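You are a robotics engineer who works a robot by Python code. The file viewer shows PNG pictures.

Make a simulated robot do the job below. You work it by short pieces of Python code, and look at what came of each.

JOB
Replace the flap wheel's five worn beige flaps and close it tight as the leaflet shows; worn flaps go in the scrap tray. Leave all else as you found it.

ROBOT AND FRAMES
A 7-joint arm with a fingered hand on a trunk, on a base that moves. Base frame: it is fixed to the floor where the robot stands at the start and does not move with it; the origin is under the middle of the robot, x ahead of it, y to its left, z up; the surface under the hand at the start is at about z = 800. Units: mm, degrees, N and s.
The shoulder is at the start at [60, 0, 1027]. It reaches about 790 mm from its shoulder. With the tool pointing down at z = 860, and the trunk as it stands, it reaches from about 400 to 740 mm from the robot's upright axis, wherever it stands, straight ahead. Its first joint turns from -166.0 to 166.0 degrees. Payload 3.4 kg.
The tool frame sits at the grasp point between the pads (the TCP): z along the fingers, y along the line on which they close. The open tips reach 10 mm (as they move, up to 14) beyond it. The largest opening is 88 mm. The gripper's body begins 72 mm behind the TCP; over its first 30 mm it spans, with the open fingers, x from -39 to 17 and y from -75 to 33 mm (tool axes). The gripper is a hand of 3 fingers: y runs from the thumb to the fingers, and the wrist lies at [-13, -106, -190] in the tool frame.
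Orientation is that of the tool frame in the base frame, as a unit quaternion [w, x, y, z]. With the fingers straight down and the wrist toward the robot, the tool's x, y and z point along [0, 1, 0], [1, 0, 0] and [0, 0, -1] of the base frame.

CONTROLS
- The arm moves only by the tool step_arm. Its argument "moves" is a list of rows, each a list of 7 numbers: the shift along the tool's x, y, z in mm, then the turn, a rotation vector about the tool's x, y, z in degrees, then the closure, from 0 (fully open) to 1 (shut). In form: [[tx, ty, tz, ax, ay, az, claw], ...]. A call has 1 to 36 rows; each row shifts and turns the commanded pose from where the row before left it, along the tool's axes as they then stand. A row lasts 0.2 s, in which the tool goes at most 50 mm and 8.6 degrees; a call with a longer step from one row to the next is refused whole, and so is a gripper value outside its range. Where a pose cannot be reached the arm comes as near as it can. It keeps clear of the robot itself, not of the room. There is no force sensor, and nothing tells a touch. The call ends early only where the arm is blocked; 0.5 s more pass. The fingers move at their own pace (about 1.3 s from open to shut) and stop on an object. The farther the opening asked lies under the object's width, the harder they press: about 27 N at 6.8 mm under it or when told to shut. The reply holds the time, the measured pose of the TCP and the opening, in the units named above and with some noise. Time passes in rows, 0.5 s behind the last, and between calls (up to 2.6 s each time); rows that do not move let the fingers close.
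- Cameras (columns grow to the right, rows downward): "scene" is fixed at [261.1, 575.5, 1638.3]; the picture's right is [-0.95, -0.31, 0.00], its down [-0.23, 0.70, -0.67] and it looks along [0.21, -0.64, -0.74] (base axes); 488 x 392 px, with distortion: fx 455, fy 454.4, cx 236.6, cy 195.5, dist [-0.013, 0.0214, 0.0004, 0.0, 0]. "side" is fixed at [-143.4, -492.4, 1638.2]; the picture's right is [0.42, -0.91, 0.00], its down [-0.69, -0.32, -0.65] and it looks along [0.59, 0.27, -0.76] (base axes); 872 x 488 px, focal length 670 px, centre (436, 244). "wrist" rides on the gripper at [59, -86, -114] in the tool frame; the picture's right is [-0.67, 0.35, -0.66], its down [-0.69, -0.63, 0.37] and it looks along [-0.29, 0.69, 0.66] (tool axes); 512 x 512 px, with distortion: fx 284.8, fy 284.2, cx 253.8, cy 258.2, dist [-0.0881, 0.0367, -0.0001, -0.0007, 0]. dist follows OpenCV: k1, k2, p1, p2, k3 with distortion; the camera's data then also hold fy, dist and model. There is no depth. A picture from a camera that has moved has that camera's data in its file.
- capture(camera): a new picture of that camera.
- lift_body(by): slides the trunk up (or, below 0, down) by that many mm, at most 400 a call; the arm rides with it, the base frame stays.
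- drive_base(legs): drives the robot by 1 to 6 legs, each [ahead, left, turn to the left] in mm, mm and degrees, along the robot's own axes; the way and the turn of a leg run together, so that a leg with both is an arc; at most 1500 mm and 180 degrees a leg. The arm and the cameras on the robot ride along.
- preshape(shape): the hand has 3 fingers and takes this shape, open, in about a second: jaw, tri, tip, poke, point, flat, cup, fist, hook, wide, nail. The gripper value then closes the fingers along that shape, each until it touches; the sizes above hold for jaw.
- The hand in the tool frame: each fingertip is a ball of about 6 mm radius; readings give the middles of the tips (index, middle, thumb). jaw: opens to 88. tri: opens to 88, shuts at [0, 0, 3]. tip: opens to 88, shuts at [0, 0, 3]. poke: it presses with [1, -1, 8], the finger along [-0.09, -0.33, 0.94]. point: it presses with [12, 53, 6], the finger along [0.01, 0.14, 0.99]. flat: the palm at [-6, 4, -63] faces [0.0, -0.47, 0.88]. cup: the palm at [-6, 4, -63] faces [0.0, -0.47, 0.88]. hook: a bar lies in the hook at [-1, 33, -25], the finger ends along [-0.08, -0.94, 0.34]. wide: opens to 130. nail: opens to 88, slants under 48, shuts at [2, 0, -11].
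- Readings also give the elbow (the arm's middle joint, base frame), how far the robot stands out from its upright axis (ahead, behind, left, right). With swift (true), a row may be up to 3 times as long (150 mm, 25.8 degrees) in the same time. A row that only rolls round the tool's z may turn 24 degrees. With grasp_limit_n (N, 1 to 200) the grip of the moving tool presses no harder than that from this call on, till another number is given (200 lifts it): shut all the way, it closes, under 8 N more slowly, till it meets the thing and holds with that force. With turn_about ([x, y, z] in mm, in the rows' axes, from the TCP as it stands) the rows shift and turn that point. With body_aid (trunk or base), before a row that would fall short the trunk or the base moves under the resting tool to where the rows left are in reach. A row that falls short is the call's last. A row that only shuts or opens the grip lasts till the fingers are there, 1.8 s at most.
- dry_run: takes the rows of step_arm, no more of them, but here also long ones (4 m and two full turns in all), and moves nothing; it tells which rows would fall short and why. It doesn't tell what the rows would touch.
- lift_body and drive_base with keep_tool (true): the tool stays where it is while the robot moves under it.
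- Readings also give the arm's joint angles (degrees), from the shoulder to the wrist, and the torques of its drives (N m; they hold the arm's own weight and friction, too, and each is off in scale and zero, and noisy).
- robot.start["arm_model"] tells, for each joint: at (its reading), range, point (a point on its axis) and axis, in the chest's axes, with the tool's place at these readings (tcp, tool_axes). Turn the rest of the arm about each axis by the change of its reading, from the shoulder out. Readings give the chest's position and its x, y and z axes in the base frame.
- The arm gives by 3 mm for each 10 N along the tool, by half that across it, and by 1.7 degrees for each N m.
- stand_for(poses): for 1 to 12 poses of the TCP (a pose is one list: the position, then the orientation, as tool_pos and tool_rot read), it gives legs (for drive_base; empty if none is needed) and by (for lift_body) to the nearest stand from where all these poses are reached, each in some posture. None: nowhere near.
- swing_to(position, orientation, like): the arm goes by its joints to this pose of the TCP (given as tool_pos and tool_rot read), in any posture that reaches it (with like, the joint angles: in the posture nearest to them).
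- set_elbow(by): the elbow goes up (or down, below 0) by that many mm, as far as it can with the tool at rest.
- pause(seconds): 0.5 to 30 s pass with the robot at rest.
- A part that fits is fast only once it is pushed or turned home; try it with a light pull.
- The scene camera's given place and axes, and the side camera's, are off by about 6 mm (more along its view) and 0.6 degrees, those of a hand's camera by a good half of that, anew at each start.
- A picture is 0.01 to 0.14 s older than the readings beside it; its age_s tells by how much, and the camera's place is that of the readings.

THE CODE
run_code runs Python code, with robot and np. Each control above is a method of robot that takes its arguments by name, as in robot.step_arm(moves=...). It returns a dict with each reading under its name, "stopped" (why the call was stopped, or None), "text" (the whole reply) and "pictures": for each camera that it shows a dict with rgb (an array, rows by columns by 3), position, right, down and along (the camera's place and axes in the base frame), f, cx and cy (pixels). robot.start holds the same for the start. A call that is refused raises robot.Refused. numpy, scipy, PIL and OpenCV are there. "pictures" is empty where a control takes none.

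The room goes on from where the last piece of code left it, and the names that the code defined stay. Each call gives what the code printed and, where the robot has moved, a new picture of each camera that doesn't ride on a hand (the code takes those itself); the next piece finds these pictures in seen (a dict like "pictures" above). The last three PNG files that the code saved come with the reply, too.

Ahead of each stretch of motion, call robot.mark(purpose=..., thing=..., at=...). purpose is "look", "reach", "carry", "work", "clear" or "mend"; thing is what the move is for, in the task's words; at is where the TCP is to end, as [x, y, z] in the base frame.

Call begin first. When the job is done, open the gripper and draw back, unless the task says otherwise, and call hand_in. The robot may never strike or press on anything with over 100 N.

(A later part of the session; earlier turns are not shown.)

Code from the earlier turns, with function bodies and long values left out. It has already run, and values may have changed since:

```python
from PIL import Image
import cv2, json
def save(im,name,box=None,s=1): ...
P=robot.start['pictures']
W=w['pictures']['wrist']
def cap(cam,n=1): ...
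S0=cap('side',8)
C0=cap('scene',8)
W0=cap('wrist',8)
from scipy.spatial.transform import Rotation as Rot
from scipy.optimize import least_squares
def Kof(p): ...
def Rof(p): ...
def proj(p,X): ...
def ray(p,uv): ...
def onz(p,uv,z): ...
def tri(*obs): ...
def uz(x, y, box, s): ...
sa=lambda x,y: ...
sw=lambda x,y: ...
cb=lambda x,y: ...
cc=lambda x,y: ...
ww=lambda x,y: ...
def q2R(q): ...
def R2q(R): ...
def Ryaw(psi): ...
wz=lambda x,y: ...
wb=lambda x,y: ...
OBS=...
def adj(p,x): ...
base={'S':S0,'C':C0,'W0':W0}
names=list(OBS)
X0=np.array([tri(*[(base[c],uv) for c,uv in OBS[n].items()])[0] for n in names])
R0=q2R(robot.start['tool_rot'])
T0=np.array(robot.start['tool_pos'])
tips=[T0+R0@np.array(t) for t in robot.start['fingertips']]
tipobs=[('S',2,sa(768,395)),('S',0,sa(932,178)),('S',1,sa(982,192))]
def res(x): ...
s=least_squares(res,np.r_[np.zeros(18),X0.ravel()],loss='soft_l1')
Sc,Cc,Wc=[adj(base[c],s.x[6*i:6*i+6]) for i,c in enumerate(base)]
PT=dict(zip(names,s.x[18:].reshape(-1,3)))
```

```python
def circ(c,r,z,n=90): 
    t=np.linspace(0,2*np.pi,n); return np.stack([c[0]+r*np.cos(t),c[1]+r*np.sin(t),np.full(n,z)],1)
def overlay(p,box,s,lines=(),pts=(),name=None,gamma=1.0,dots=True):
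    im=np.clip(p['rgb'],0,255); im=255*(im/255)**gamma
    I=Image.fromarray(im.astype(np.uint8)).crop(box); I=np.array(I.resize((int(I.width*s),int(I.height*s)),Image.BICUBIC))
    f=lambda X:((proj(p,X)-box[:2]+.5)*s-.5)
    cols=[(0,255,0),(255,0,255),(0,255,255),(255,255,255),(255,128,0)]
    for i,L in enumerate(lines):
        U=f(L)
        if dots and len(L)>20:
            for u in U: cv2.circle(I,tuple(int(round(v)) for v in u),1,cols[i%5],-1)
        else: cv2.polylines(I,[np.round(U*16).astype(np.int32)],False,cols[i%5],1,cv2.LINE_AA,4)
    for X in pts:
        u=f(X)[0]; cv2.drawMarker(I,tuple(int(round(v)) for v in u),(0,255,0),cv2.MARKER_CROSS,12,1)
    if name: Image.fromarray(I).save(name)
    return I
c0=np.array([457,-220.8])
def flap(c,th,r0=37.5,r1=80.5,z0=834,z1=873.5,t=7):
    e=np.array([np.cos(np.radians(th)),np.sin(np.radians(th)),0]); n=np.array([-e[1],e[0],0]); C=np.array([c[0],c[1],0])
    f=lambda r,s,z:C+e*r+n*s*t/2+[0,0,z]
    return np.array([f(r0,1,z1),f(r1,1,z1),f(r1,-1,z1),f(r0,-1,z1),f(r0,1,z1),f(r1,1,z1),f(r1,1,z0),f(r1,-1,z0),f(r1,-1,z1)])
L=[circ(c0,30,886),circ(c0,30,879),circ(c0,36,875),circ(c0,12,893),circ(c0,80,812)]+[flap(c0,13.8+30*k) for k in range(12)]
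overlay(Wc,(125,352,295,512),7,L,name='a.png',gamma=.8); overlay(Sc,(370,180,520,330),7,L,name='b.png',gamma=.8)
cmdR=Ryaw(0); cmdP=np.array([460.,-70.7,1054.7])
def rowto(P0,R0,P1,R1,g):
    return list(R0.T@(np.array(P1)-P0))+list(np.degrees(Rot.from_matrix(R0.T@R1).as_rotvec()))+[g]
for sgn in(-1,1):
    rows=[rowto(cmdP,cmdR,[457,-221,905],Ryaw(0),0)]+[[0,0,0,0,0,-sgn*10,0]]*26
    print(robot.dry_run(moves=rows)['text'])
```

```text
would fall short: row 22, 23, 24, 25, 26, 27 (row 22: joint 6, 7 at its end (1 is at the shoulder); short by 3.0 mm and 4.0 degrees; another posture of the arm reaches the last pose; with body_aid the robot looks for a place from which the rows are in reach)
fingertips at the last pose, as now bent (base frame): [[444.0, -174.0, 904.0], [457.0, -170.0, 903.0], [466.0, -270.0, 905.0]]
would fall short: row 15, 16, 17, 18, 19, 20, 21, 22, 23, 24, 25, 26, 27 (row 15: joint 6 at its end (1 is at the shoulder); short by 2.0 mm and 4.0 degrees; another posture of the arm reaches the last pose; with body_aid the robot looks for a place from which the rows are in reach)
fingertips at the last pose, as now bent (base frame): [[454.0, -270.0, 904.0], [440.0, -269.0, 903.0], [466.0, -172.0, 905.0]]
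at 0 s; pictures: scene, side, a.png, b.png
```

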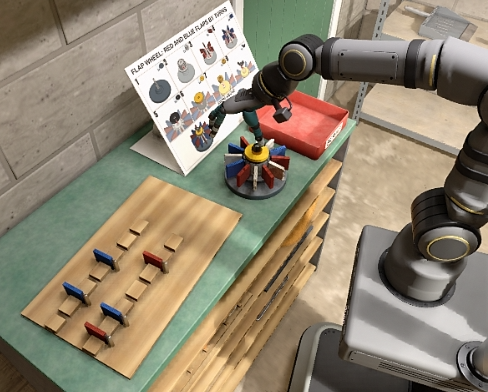

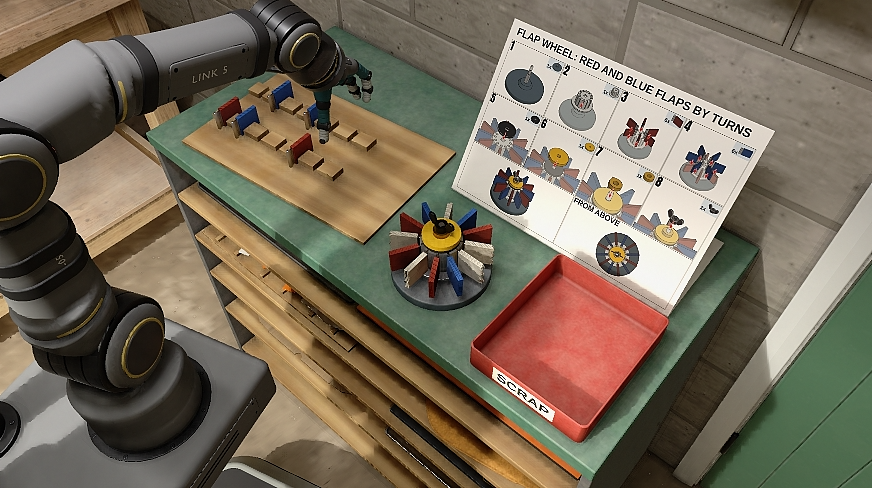

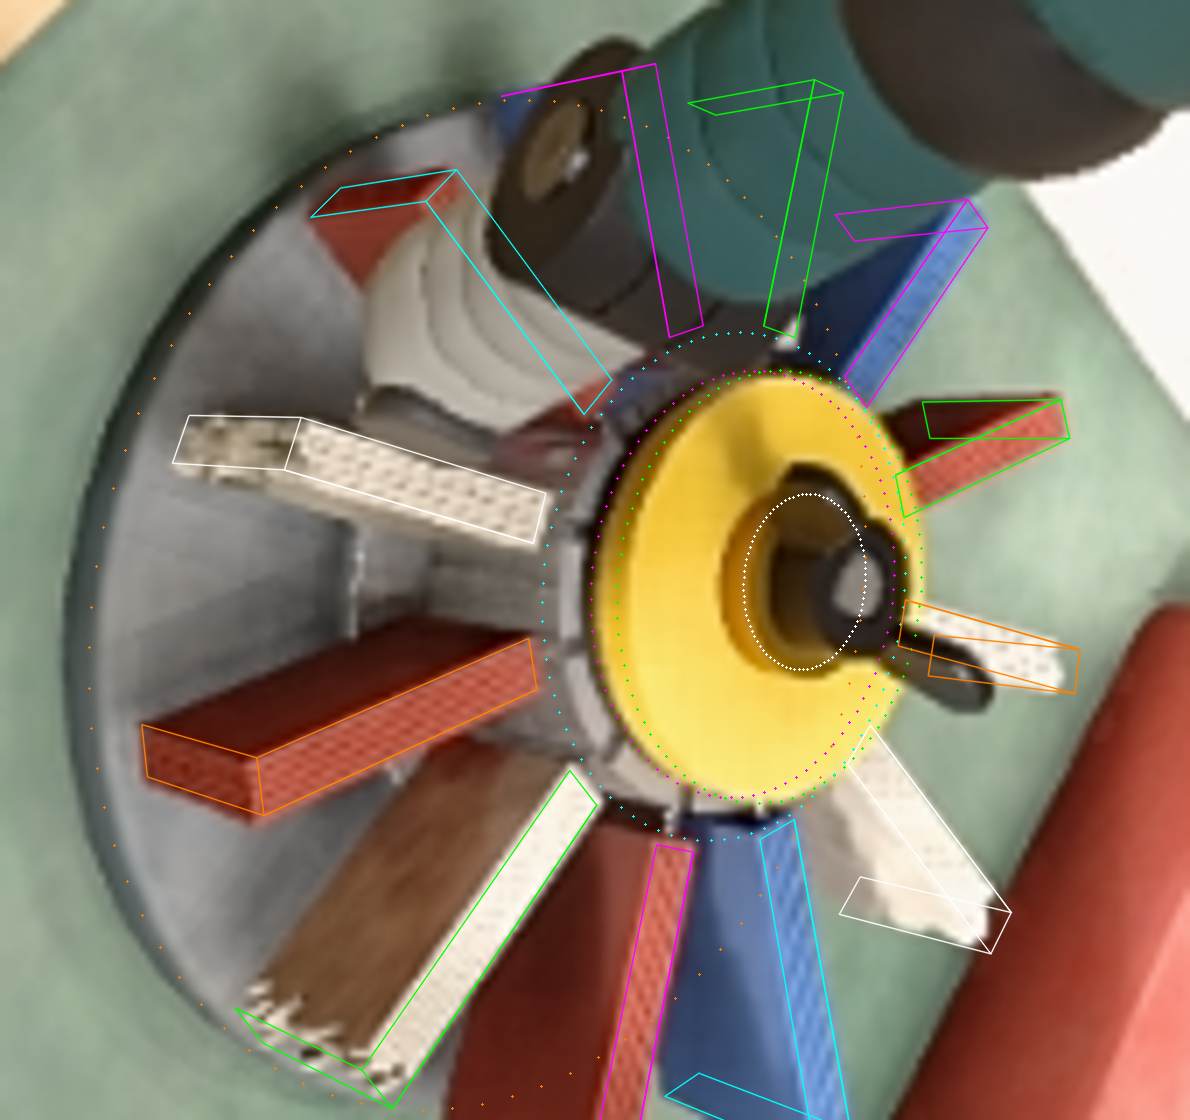

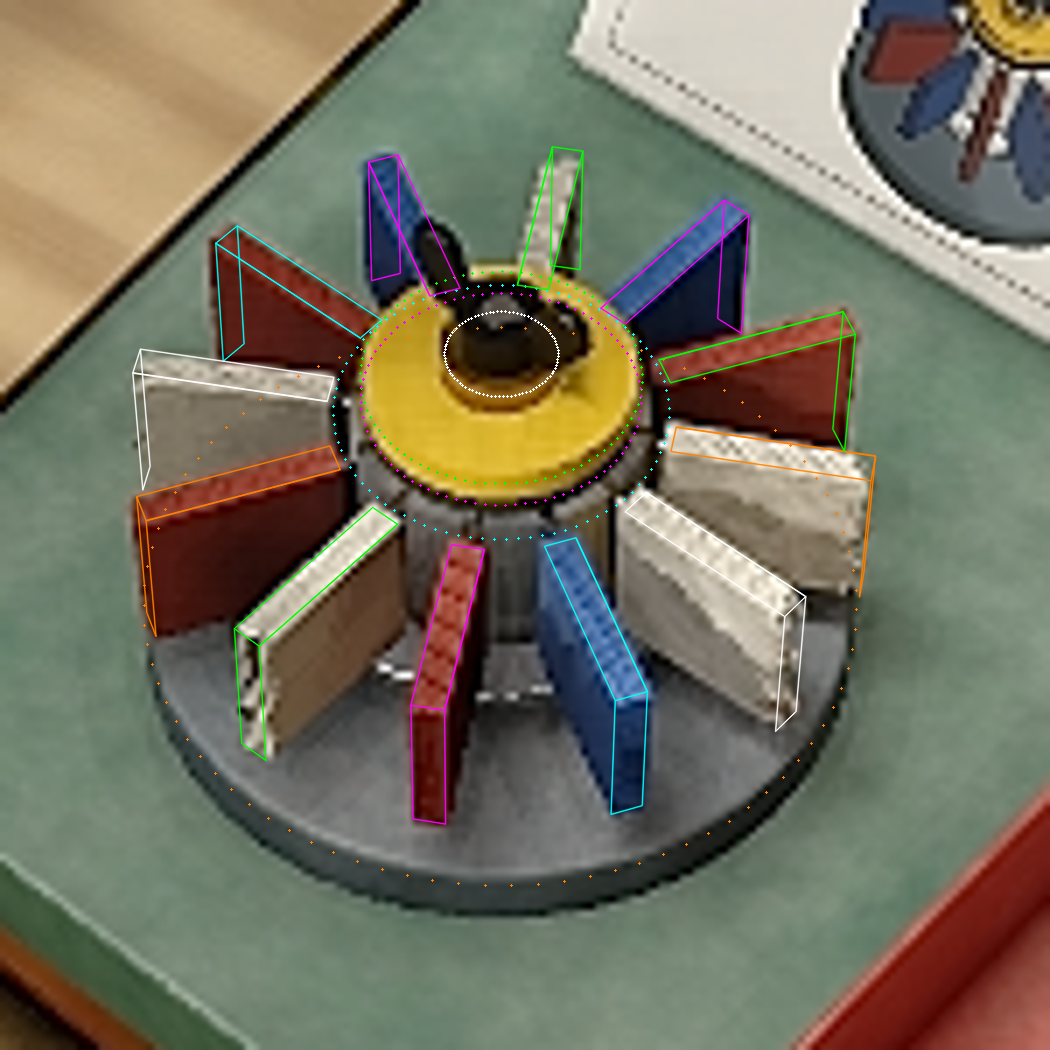

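```python
from scipy.interpolate import PchipInterpolator
ST=dict(P=np.array([460.,-70.7,1054.7]),R=Ryaw(0),psi=0.,g=0.)
LOG=[]
def yawof(R): return np.degrees(np.arctan2(R[1,1],R[0,1]))
def show(r):
    R=q2R(r['tool_rot']); e=np.degrees(Rot.from_matrix(R@ST['R'].T).as_rotvec())
    print('t',r['time'],'pos',np.array(r['tool_pos']),'err',np.array(r['tool_pos'])-ST['P'],'rot err',e,'psi',round(ST['psi'],1),'w',r['grip_width'],'stopped',r['stopped'])
    print('  tips',r['fingertips'],'q',r['joint angles'],'tau',r['joint torques'])
def mkrows(poses):
    rows=[];P,R=ST['P'],ST['R']
    for P1,psi,g in poses:
        R1=Ryaw(psi); rows.append([float(v) for v in rowto(P,R,P1,R1,min(1,max(0,g)))]); P,R=np.array(P1,float),R1
    return rows
def run(poses,quiet=False,**kw):
    global last
    for i in range(0,len(poses),36):
        ch=poses[i:i+36]; r=robot.step_arm(moves=mkrows(ch),**kw)
        ST.update(P=np.array(ch[-1][0],float),psi=ch[-1][1],R=Ryaw(ch[-1][1]),g=ch[-1][2]); last=r
        LOG.append((dict(ST),{k:v for k,v in r.items() if k!='pictures'}))
        if r['stopped'] or 'short' in r['text']: print(r['text']); break
    if not quiet: show(r)
    return r
def path(wps,v=40,w=8.0,start=None):
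    # wps: list of (P,psi,g[,speed]); smooth curve through them, rows of 0.2 s
    s0=start or (ST['P'],ST['psi'],ST['g'])
    K=[np.r_[s0[0],s0[1],s0[2]]]+[np.r_[a[0],a[1],a[2]] for a in wps]; K=np.array(K,float)
    sp=[a[3] if len(a)>3 else v for a in wps]
    dt=[max(np.linalg.norm(K[i+1,:3]-K[i,:3])/sp[i],abs(K[i+1,3]-K[i,3])/w,0.6) for i in range(len(wps))]
    T=np.r_[0,np.cumsum(dt)]; f=PchipInterpolator(T,K)
    tt=np.linspace(0,T[-1],600); Q=f(tt); d=np.diff(Q,axis=0)
    cost=np.maximum.reduce([np.linalg.norm(d[:,:3],axis=1)/47,np.abs(d[:,3])/8.4,np.diff(tt)*.9])
    Cc_=np.r_[0,np.cumsum(cost)]; n=int(np.ceil(Cc_[-1]))
    u=np.linspace(0,Cc_[-1],n+1)[1:]; Q=f(np.interp(u,Cc_,tt)); Q[-1]=K[-1]
    return [(q[:3],float(q[3]),float(q[4])) for q in Q]
def dry(poses):
    print(robot.dry_run(moves=mkrows(poses))['text'])
VIEWS={}
def wview(name,n=6):
    ims=[];ps=[]
    for i in range(n):
        p=robot.capture(camera='wrist')['pictures']['wrist']; ims.append(p['rgb'].astype(float)); ps.append(p)
    p=dict(p); p['rgb']=np.mean(ims,0)
    for k in('position','right','down','along'): p[k]=np.mean([q[k] for q in ps],0)
    p['cmd']=dict(ST); p['read']={k:v for k,v in last.items() if k!='pictures'} if 'last' in globals() else None
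    p['spread']=np.std([q['position'] for q in ps],0)
    VIEWS[name]=p; return p
robot.mark(purpose='reach',thing='wing nut',at=[457,-221,903])
run(path([((457,-219,945),-18.5,0.42)],v=35))
p=wview('n0'); print(p['spread'],p['position']); save(p['rgb'],'a.png',s=2)
print(last['text'])
```

```text
t 2.2 pos [ 458.8 -216.4  946.5] err [1.8 2.6 1.5] rot err [ 0.    0.   -0.14] psi -18.5 w 51.5 stopped None
  tips [[5.3, 30.9, 4.7], [-10.0, 31.7, 3.1], [0.4, -31.7, 3.8]] q [4.8, 10.3, -30.8, 114.4, 36.0, 24.5, -43.7] tau [-0.3, -9.18, -0.94, -4.4, 0.11, -0.25, 0.11]
[0. 0. 0.] [ 396.1 -134.1 1060.3]
time: 2.2
tool_pos: [458.8, -216.4, 946.5]
tool_rot: [0.0, 0.812, 0.583, 0.0]
grip_width: 51.5
shape: jaw
fingertips: [[5.3, 30.9, 4.7], [-10.0, 31.7, 3.1], [0.4, -31.7, 3.8]]
joint angles: [4.8, 10.3, -30.8, 114.4, 36.0, 24.5, -43.7]
joint torques: [-0.3, -9.18, -0.94, -4.4, 0.11, -0.25, 0.11]
elbow: [133.9, -27.3, 1276.9]
joints allow a turn about the tool's z of: [0.0, -130.0]
trunk travel left (down, up): [-500.0, 90.0]
robot x, y, heading: [-2.7, -1.6, 0.0]
stands out: [512.0, 245.0, 241.0, 258.0]
chest position: [-0.0, 0.5, 1026.0]
chest axes: [[1.0, 0.0, 0.0004], [0.0, 1.0, -0.0003], [-0.0004, 0.0003, 1.0]]
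at 2 s; pictures: scene, side, a.png
```

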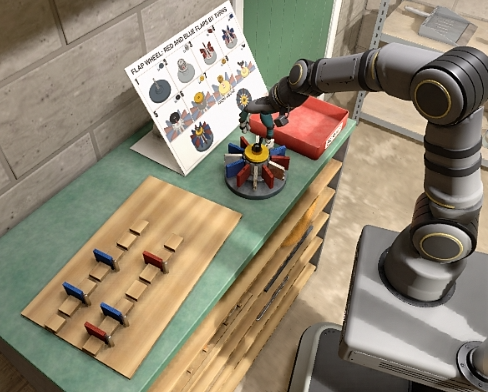

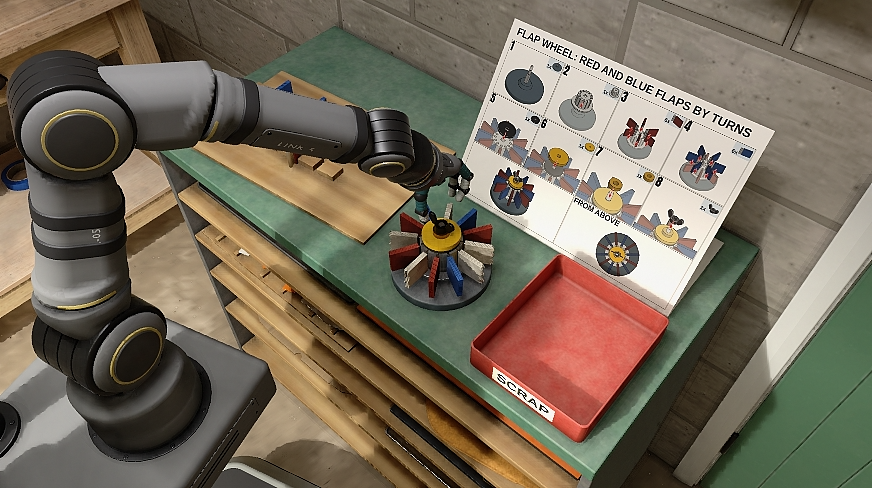

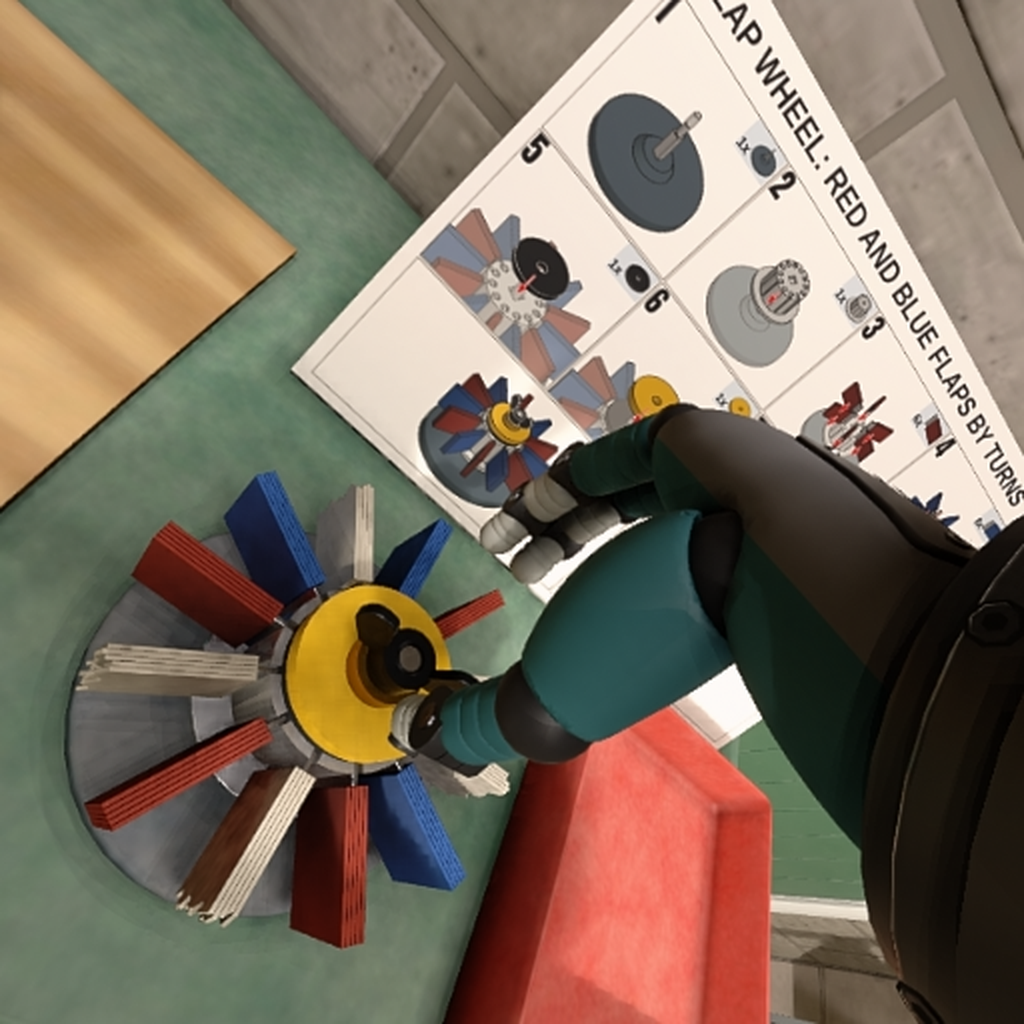

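```python
for i in range(3):
    last=robot.pause(seconds=0.5); show(last)
p=wview('n0'); print(p['position'],p['right'],p['down'],p['along'])
def wcorr(p,x):
    # mount correction x (mm, deg) in tool axes
    R=Rof(p).T@RC0  # tool axes in base
    return adj(p,np.r_[R@x[:3],R@x[3:6]])
RC0=Rof(W0)@q2R(robot.start['tool_rot'])
print(RC0, R0.T@(W0['position']-T0))
xw=np.r_[R0.T@s.x[12:15],R0.T@s.x[15:18]]; print(xw)
overlay(wcorr(p,xw),(25,225,265,485),5,L,name='a.png',gamma=.8)
save(p['rgb'],'b.png',(130,280,250,400),9)
save(p['rgb'],'c.png',(200,20,460,260),5)
```

```text
t 2.8 pos [ 458.8 -216.4  946.6] err [1.8 2.6 1.6] rot err [ 0.    0.   -0.14] psi -18.5 w 51.9 stopped None
  tips [[5.3, 30.9, 4.7], [-10.0, 31.7, 3.1], [0.4, -31.7, 3.8]] q [4.8, 10.3, -30.8, 114.4, 36.0, 24.5, -43.6] tau [0.1, -8.88, -0.68, -4.18, 0.18, -0.32, 0.06]
t 3.3 pos [ 458.8 -216.4  946.6] err [1.8 2.6 1.6] rot err [ 0.    0.   -0.14] psi -18.5 w 51.9 stopped None
  tips [[5.3, 30.9, 4.7], [-10.0, 31.7, 3.1], [0.4, -31.7, 3.8]] q [4.8, 10.3, -30.8, 114.4, 36.0, 24.5, -43.6] tau [-0.12, -8.89, -0.66, -4.09, 0.17, -0.32, 0.07]
t 3.8 pos [ 458.8 -216.4  946.6] err [1.8 2.6 1.6] rot err [ 0.    0.   -0.14] psi -18.5 w 51.9 stopped None
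  tips [[5.3, 30.9, 4.7], [-10.0, 31.7, 3.1], [0.4, -31.7, 3.8]] q [4.8, 10.3, -30.8, 114.4, 36.0, 24.5, -43.6] tau [0.19, -8.68, -0.78, -4.13, 0.15, -0.37, 0.05]
[ 396.1 -134.1 1060.4] [ 0.11 -0.75  0.66] [-0.82 -0.45 -0.37] [ 0.57 -0.49 -0.66]
[[-0.67  0.35 -0.66]
 [-0.68 -0.63  0.37]
 [-0.28  0.7   0.66]] [  58.2  -85.9 -114.2]
[-2.6   1.44 -0.41 -0.06 -0.07  0.16]
at 4 s; pictures: scene, side, a.png, b.png, c.png
```

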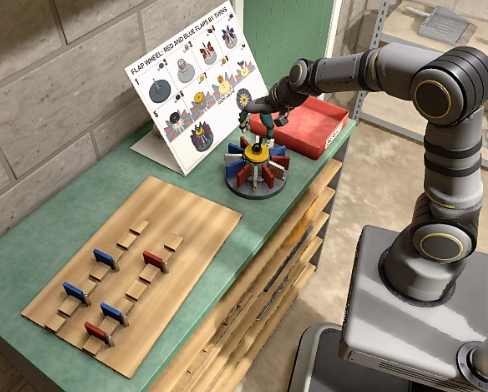

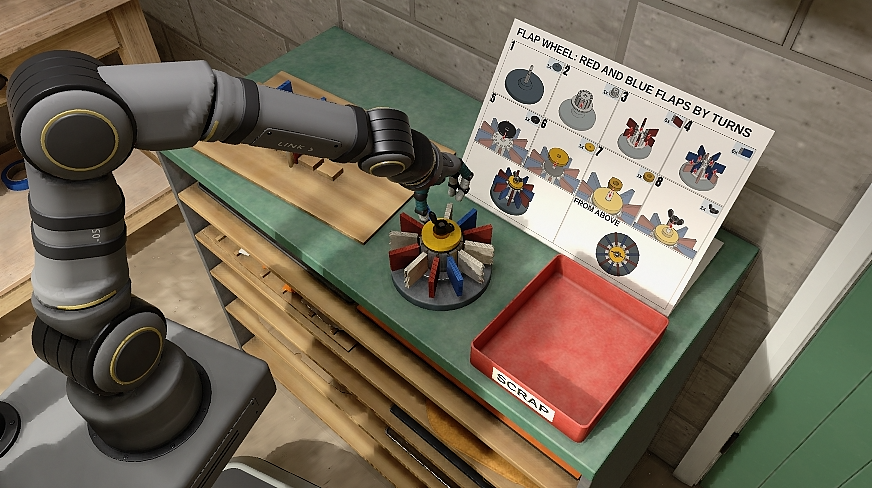

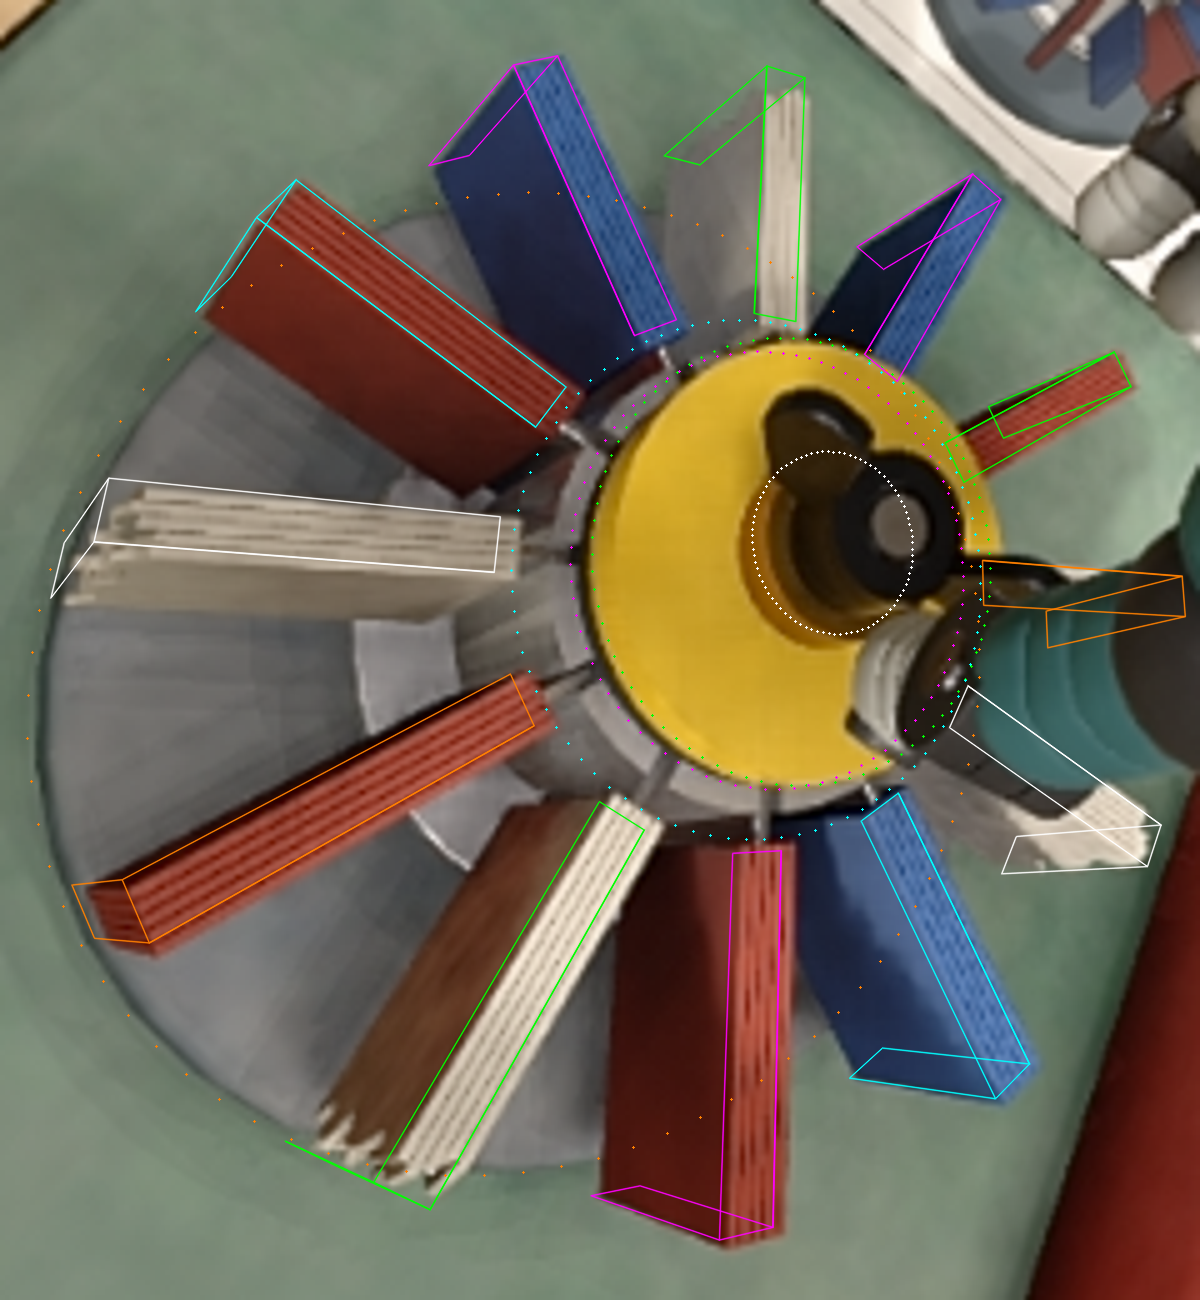

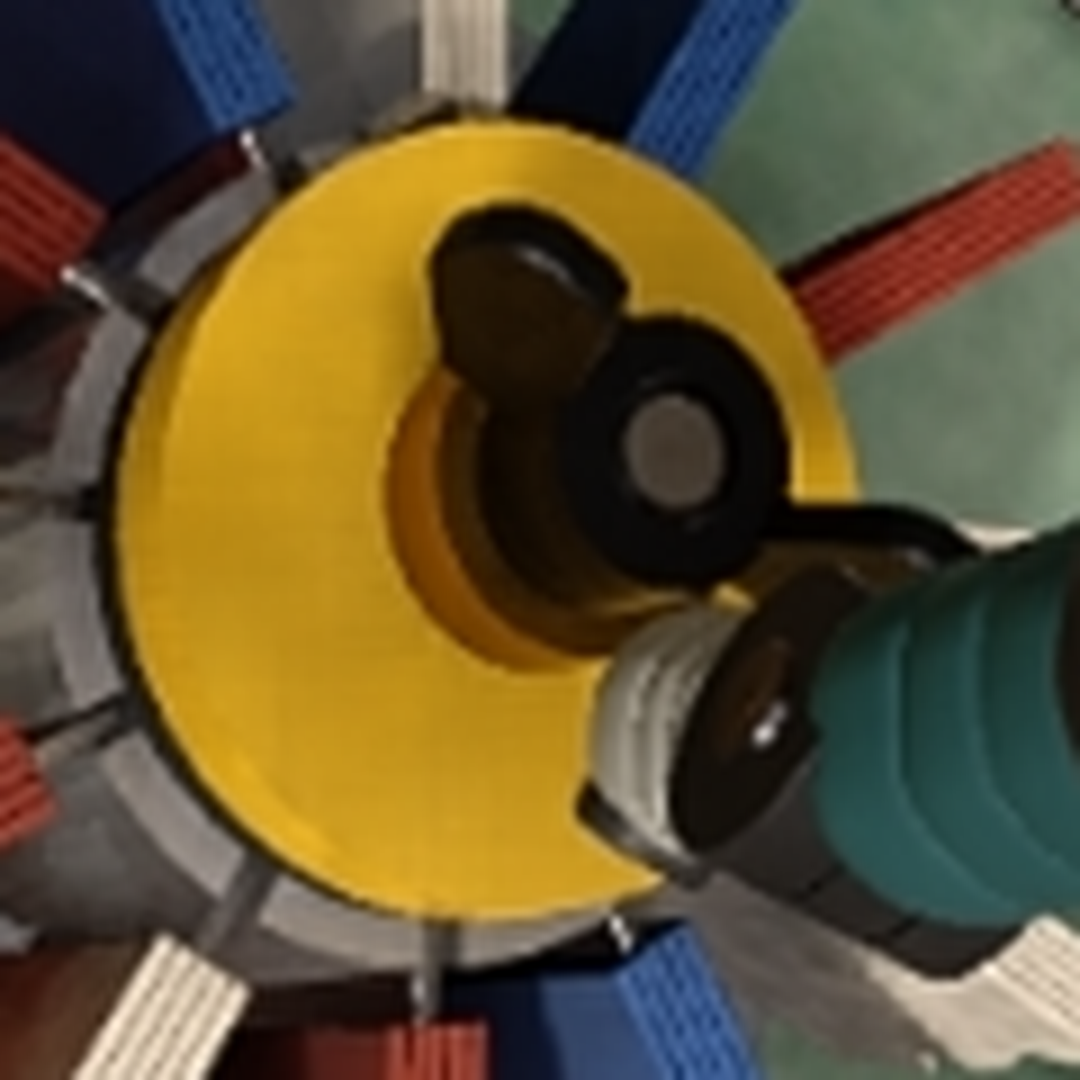

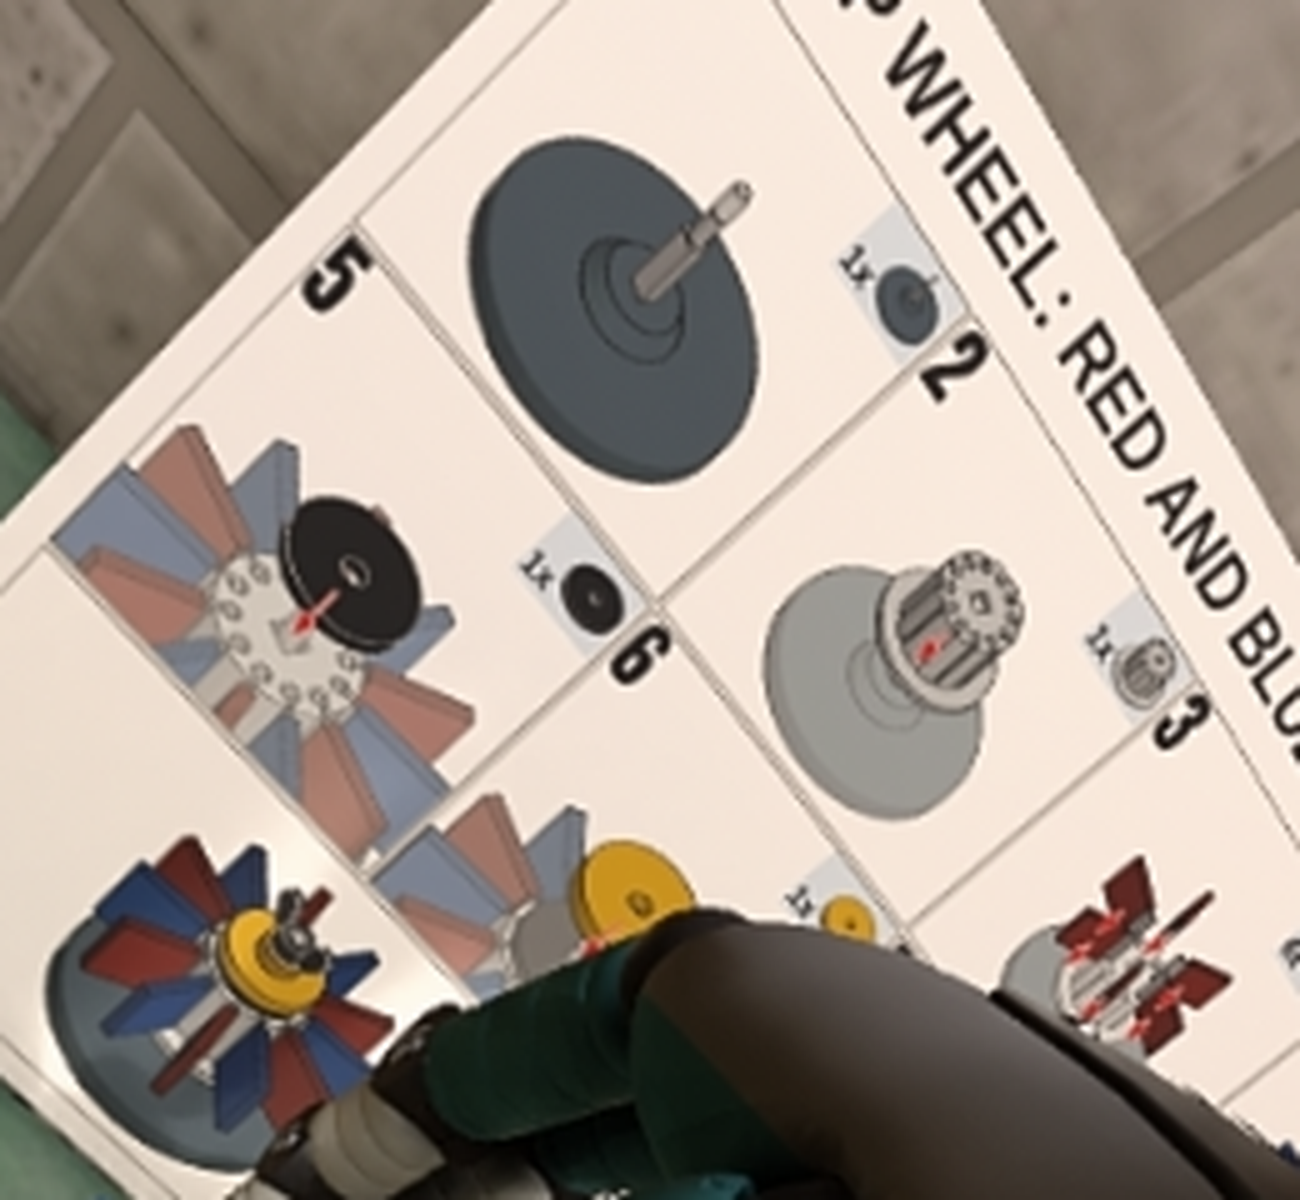

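```python
from scipy.ndimage import map_coordinates, gaussian_filter
def ev(th): return np.array([np.cos(np.radians(th)),np.sin(np.radians(th)),0.])
def hit_box(o,X,C,A,h):
    # segment o->X against box (centre C, axes rows A, half sizes h)
    oo=A@(o-C); d=(X-o)@A.T; d=np.where(np.abs(d)<1e-9,1e-9,d)
    t1=(-h-oo)/d; t2=(h-oo)/d; tn=np.minimum(t1,t2).max(1); tf=np.maximum(t1,t2).min(1)
    return (tn<tf)&(tn<1)&(tf>0)
def hit_cyl(o,X,c,r,z0,z1):
    d=X-o; oo=o[:2]-c[:2]; a=(d[:,:2]**2).sum(1); b=d[:,:2]@oo; cc_=oo@oo-r*r; D=b*b-a*cc_; ok=D>0; D=np.sqrt(np.maximum(D,0))
    ta=(-b-D)/a; tb=(-b+D)/a; t1=(z0-o[2])/d[:,2]; t2=(z1-o[2])/d[:,2]
    tn=np.maximum(ta,np.minimum(t1,t2)); tf=np.minimum(tb,np.maximum(t1,t2)); return ok&(tn<tf)&(tn<1)&(tf>0)
CAMT=np.array([58.2,-85.9,-114.2])
def toolof(p):
    R=Rof(p).T@RC0; return np.array(p['position'])-R@CAMT,R
def handmask(p,extra=()):
    m=np.zeros((512,512),np.uint8)
    cv2.fillPoly(m,[np.array([(275,222),(335,196),(405,212),(490,265),(512,255),(512,512),(445,512),(424,425),(360,340),(295,385),(252,335),(275,285),(300,265)])],1)
    T,R=toolof(p); pc=wcorr(p,xw)
    tips=p['read']['fingertips'] if p.get('read') else robot.start['fingertips']
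    for t,b,w1,w2 in zip(tips,[(295,232),(305,255),(275,350)],(17,17,27),(24,22,36)):
        u=proj(pc,T+R@np.array(t))[0]
        for a in np.linspace(0,1,12): cv2.circle(m,tuple(int(v) for v in u*(1-a)+a*np.array(b)),int(w1*(1-a)+a*w2),1,-1)
    for poly in extra: cv2.fillPoly(m,[np.array(poly,np.int32)],1)
    return m
def find_edges(p,U,Tn,rng=3.0,sig=0.7,thr=5):
    # U pixel points, Tn unit tangents -> offset along the normal of the strongest colour edge
    if 'sm' not in p: p['sm']=[gaussian_filter(np.asarray(p['rgb'],float)[:,:,c],sig) for c in range(3)]
    N=np.stack([-Tn[:,1],Tn[:,0]],1); ss=np.arange(-rng-.5,rng+.51,.25)
    prof=0
    for a in(-1.5,-.75,0,.75,1.5):
        Q=U[:,None]+N[:,None]*ss[None,:,None]+Tn[:,None]*a
        prof=prof+np.stack([map_coordinates(c,[Q[...,1],Q[...,0]],order=3,mode='nearest',prefilter=False) for c in p['sm']],-1)/5
    g=np.linalg.norm(prof[:,4:]-prof[:,:-4],axis=2); s2=ss[2:-2]
    k=np.argmax(g*np.exp(-.5*(s2/(rng*1.2))**2),1); i=np.arange(len(U))
    for _ in range(3):
        kk=np.clip(k,1,len(s2)-2); k=np.where(g[i,kk+1]>g[i,kk],kk+1,np.where(g[i,kk-1]>g[i,kk],kk-1,kk))
    ok=(k>0)&(k<len(s2)-1); k=np.clip(k,1,len(s2)-2)
    a,b,c=g[i,k-1],g[i,k],g[i,k+1]; off=s2[k]+.25*np.clip(.5*(a-c)/np.minimum(a-2*b+c,-1e-6),-1,1)
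    return U+N*off[:,None],N,ok&(b>thr),b
M=dict(cx=457,cy=-220.8,th=13.8,r0=36.5,r1=80.5,z1=873.5,h=40,t=7,rc=29.5,zc=886,rb=80,zb=812)
for k in range(12): M['d%d'%k]=0.
KIND=['w','b','r','w','r','w','r','b','w','w','r','b']  # slot k at th+30k
def model_pts(M,desc):
    # desc rows: (type,k,a,b,c) ; flap: a radial fraction, b side, c depth fraction; circle: a angle
    d=np.array(desc,float); X=np.zeros((len(d),3)); f=d[:,0]==0
    th=np.radians(M['th']+30*d[:,1]); dd=np.radians(np.array([M['d%d'%k] for k in range(12)]))[d[:,1].astype(int)]
    r=M['r0']+(M['r1']-M['r0'])*d[:,2]-26; sN=d[:,3]*M['t']/2
    X[:,0]=M['cx']+26*np.cos(th)+r*np.cos(th+dd)-sN*np.sin(th+dd); X[:,1]=M['cy']+26*np.sin(th)+r*np.sin(th+dd)+sN*np.cos(th+dd); X[:,2]=M['z1']-M['h']*d[:,4]
    for ty,(rr,zz) in {1:(M['rc'],M['zc']),2:(M['rb'],M['zb'])}.items():
        f=d[:,0]==ty; X[f]=np.stack([M['cx']+rr*np.cos(d[f,2]),M['cy']+rr*np.sin(d[f,2]),np.full(f.sum(),zz)],1)
    return X
def samples(kind,cap):
    D=[];D2=[]
    for k in range(12):
        if kind[k] not in 'rb': continue
        for sd in(-1,1):
            for a in np.linspace(.1,.9,8):
                for c in(0,1): D.append((0,k,a,sd,c));D2.append((0,k,a+.01,sd,c))
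            for c in np.linspace(.15,.85,6): D.append((0,k,1,sd,c));D2.append((0,k,1,sd,c+.01))
        for a in(0,1):
            for b in(-.3,.3): D.append((0,k,a,b,0));D2.append((0,k,a,b+.01,0))
    if cap:
        for a in np.linspace(0,2*np.pi,60,endpoint=False): D.append((1,0,a,0,0));D2.append((1,0,a+.01,0,0))
    return np.array(D),np.array(D2)
def visible(M,o,X,kind,cap):
    Xs=X+(o-X)/np.linalg.norm(o-X,axis=1)[:,None]*0.6; v=np.ones(len(X),bool); c=np.array([M['cx'],M['cy'],0])
    for k in range(12):
        if kind[k]=='-': continue
        e=ev(M['th']+30*k+M['d%d'%k]); C=c+26*ev(M['th']+30*k)+e*((M['r0']+M['r1'])/2-26)+[0,0,M['z1']-M['h']/2]
        v&=~hit_box(o,Xs,C,np.array([e,[-e[1],e[0],0],[0,0,1]]),np.array([(M['r1']-M['r0'])/2,M['t']/2,M['h']/2])-.03)
    v&=~hit_cyl(o,Xs,c,33,830,M['z1']+1)
    if cap: v&=~hit_cyl(o,Xs,c,M['rc']-.1,870,M['zc']-.1); v&=~hit_cyl(o,Xs,c,14,880,915)
    return v
FV={}  # views for the fit: name -> dict(p,cam,kind,cap,mask)
CX={'S':s.x[:6].copy(),'C':s.x[6:12].copy(),'W':xw.copy()}
def camof(v,CX,dv=None):
    q=wcorr(v['p'],CX['W']) if v['cam']=='W' else adj(v['p'],CX[v['cam']])
    return adj(q,dv) if dv is not None else q
def measure(v,M,cam,rng):
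    D,D2=samples(v['kind'],v['cap']); X=model_pts(M,D); U=proj(cam,X); Tn=proj(cam,model_pts(M,D2))-U; Tn/=np.linalg.norm(Tn,axis=1)[:,None]
    H,Wd=cam['rgb'].shape[:2]; ok=visible(M,np.array(cam['position']),X,v['kind'],v['cap'])&(U[:,0]>5)&(U[:,0]<Wd-6)&(U[:,1]>5)&(U[:,1]<H-6)&((X-cam['position'])@np.array(cam['along'])>20)
    if v.get('mask') is not None: ok&=v['mask'][np.clip(U[:,1].astype(int),0,H-1),np.clip(U[:,0].astype(int),0,Wd-1)]==0
    E,N,g,st=find_edges(v['p'],U[ok],Tn[ok],rng); v['m']=(D[ok][g],E[g],N[g])
PRI=dict(cx=10,cy=10,th=3,r0=3,r1=3,z1=10,h=3,t=1,rc=2,zc=10); PRI.update({'d%d'%k:.5 for k in range(12)})
M0=dict(M); PTS={}
def fit(rngs=(4,2.5,1.5),views=None,sv=(.25,.06)):
    global xw
    keys=list(PRI); vs=views or list(FV); wv=[n for n in vs if FV[n]['cam']=='W']
    for n in vs: FV[n].setdefault('dv',np.zeros(6) if FV[n]['cam']=='W' else None)
    names=list(OBS)
    for rng in rngs:
        for n in vs: measure(FV[n],M,camof(FV[n],CX,FV[n]['dv']),rng if FV[n]['cam']=='W' else min(rng,1.5))
        def un(x):
            m=dict(M); m.update(zip(keys,x)); i=len(keys); cx={c:x[i+6*j:i+6*j+6] for j,c in enumerate('SCW')}; i+=18
            dv={n:x[i+6*j:i+6*j+6] for j,n in enumerate(wv)}; i+=6*len(wv); return m,cx,dv,x[i:].reshape(-1,3)
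        def res(x,det=False):
            m,cx,dv,XP=un(x); r=[];cams={}
            for n in vs:
                D,E,N=FV[n]['m']; cams[n]=camof(FV[n],cx,dv.get(n)); e=((proj(cams[n],model_pts(m,D))-E)*N).sum(1)
                if det: print(n,len(e),'med px',np.median(np.abs(e)).round(2),dv.get(n))
                r.append(np.sign(e)*np.sqrt(np.log1p((e/.4)**2))*.5)
            for c in cams:
                ii=[i for i,n in enumerate(names) if c in OBS[n]]
                if ii:
                    e=(proj(cams[c],XP[ii])-np.array([OBS[names[i]][c] for i in ii])).ravel(); r.append(np.sign(e)*np.sqrt(2*np.log1p((e/.6)**2)))
            r.append([(m[k]-M0[k])/PRI[k] for k in keys])
            for c,(a,b) in zip('SCW',[(4,.4),(4,.4),(2.2,.25)]): r+=[cx[c][:3]/a,cx[c][3:]/b]
            for n in wv: r+=[dv[n][:3]/sv[0],dv[n][3:]/sv[1]]
            r.append((XP-np.array([PT[n] for n in names])).ravel()/50)
            return np.concatenate(r)
        x0=np.r_[[M[k] for k in keys],CX['S'],CX['C'],CX['W'],np.concatenate([FV[n]['dv'] for n in wv]),np.array([PT[n] for n in names]).ravel()]
        so=least_squares(res,x0,x_scale='jac',max_nfev=15); m,cx,dv,XP=un(so.x); M.update(m); CX.update(cx); PT.update(zip(names,XP))
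        for n in wv: FV[n]['dv']=dv[n]
    res(so.x,True); xw=CX['W']; sd=np.sqrt(np.diag(np.linalg.pinv(so.jac.T@so.jac)))
    print({k:round(float(M[k]),2) for k in keys}); print('sd',sd[:10]); print(CX,'sdW',sd[len(keys)+12:len(keys)+18])
def addW(n,kind=None,cap=True,extra=()):
    FV[n]=dict(p=VIEWS[n],cam='W',kind=list(kind or KIND),cap=cap,mask=handmask(VIEWS[n],extra))
def cam(n): return camof(FV[n],CX,FV[n].get('dv')) if n in FV else wcorr(VIEWS[n],CX['W'])
VIEWS['W0']=W0
FV['S']=dict(p=S0,cam='S',kind=list(KIND),cap=True); FV['C']=dict(p=C0,cam='C',kind=list(KIND),cap=True)
addW('W0'); addW('n0')
OBS['bc2']['n0']=ww(296,252); OBS['lc']['n0']=ww(291,370); OBS['stud']['n0']=uz(675,451,(130,280),9)
import time; t=time.time(); fit(); print(time.time()-t, PT['stud'])
def wheel_lines(cap=True):
    Ls=[]
    for k in range(12):
        Ls.append(model_pts(M,[(0,k,0,1,0),(0,k,1,1,0),(0,k,1,-1,0),(0,k,0,-1,0),(0,k,0,1,0),(0,k,1,1,0),(0,k,1,1,1),(0,k,1,-1,1),(0,k,1,-1,0)]))
    if cap: Ls.append(circ((M['cx'],M['cy']),M['rc'],M['zc']))
    return Ls
T,R=toolof(VIEWS['n0'])
overlay(cam('n0'),(25,225,305,485),4.5,wheel_lines(),[T+R@np.array(t) for t in last['fingertips']],name='a.png',gamma=.8)
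```

```text
S 250 med px 0.14 None
C 234 med px 0.16 None
W0 133 med px 0.14 [ 0.1  -0.09 -0.05 -0.03 -0.01 -0.04]
n0 236 med px 0.15 [-0.08  0.09  0.05  0.02  0.01  0.04]
{'cx': 455.44, 'cy': -222.26, 'th': 14.17, 'r0': 36.41, 'r1': 81.5, 'z1': 872.01, 'h': 39.38, 't': 7.88, 'rc': 29.5, 'zc': 886.8, 'd0': 0.0, 'd1': 0.08, 'd2': -0.09, 'd3': 0.0, 'd4': 0.02, 'd5': -0.0, 'd6': -0.04, 'd7': -0.01, 'd8': -0.0, 'd9': 0.0, 'd10': 0.12, 'd11': -0.02}
sd [1.68 1.58 0.2  0.24 0.32 2.15 0.39 0.1  0.14 2.13]
{'S': array([-1.17, -1.92, -0.86,  0.11,  0.18,  0.24]), 'C': array([-4.28,  3.65,  0.79,  0.12,  0.61, -0.14]), 'W': array([-2.72, -0.14, -0.05,  0.02, -0.17,  0.08])} sdW [1.45 1.53 1.84 0.12 0.11 0.16]
21.13510513305664 [ 455.63 -222.64  904.78]
at 4 s; pictures: a.png
```

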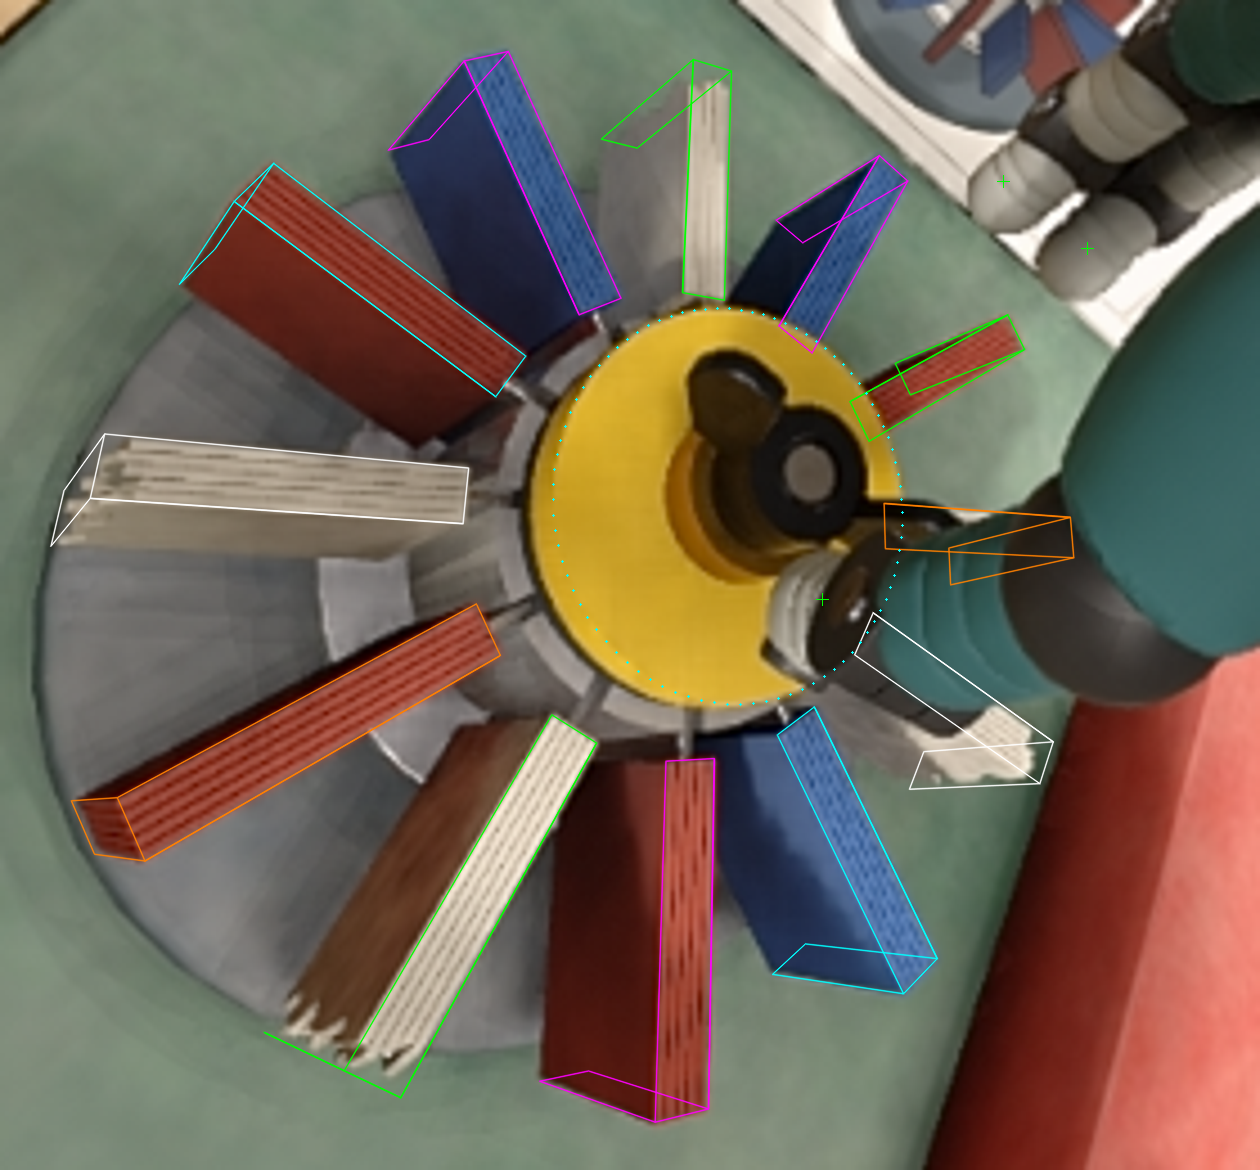

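```python
def fitcirc(p,uvs,c=None,r=None,z=None,x0=(12,890)):
    # circle about the wheel axis through picked pixels
    c=np.array([M['cx'],M['cy']]) if c is None else c
    def f(x):
        rr=x[0] if r is None else r; zz=x[1] if z is None else z
        return [np.linalg.norm(onz(p,u,zz)[:2]-c)-rr for u in uvs]+list(1e-4*(x-np.array(x0)))
    so=least_squares(f,np.array(x0,float)); return so.x.round(1),np.abs(so.fun).max().round(2)
nb=lambda x,y:uz(x,y,(130,280),9); pc=cam('n0')
print('nut top',fitcirc(pc,[nb(665,315),nb(790,460),nb(670,585),nb(555,450),nb(755,360)]))
print('stud top',fitcirc(pc,[nb(622,450),nb(675,393),nb(727,452),nb(677,510)]))
print('spacer bottom',fitcirc(pc,[nb(385,490),nb(412,590),nb(470,648),nb(540,670),nb(410,400)]))
print('spacer top',fitcirc(pc,[nb(438,450),nb(455,550),nb(510,625),nb(590,655),nb(447,385)]))
print('nut bottom',fitcirc(pc,[nb(478,440),nb(490,530),nb(540,595),nb(610,615)]))
print('cap bottom',fitcirc(pc,[nb(117,530),nb(140,680),nb(215,810),nb(160,340),nb(330,890)],r=29.5))
print('washer bottom',fitcirc(pc,[nb(97,530),nb(120,690),nb(200,822),nb(130,370)],r=29.5))
print('hub top',fitcirc(pc,[nb(50,610),nb(70,700),nb(125,800),nb(200,890),nb(300,950),nb(400,972),nb(520,960),nb(70,400),nb(190,220)],x0=(33,875)))
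pw=cam('W0')
print('wingA',tri((camof(FV['S'],CX),sw(432,228)),(pw,wz(812,478)),(pc,nb(520,225))))
c=(M['cx'],M['cy'])
overlay(pc,(130,280,250,400),9,[circ(c,9,906),circ(c,12,893.5),circ(c,12,886.8),circ(c,29.5,879),circ(c,29.5,874),circ(c,33,874)],name='a.png',gamma=.5)
overlay(pw,(195,395,275,475),13,[circ(c,9,906),circ(c,12,893.5),circ(c,12,886.8),circ(c,29.5,879),circ(c,29.5,874),circ(c,33,874)],name='b.png',gamma=.6)
```

```text
nut top (array([  9.6, 905.8]), np.float64(0.22))
stud top (array([  4.2, 905.5]), np.float64(0.12))
spacer bottom (array([ 12.6, 886.4]), np.float64(0.12))
spacer top (array([ 12.9, 894.8]), np.float64(0.63))
nut bottom (array([  9.9, 895.1]), np.float64(0.17))
cap bottom (array([ 12. , 878.1]), np.float64(0.42))
washer bottom (array([ 12. , 874.4]), np.float64(0.42))
hub top (array([ 32.7, 873.4]), np.float64(0.58))
wingA (array([ 462.79, -202.46,  913.28]), [1.2, 1.5, 0.5])
at 4 s; pictures: a.png, b.png
```

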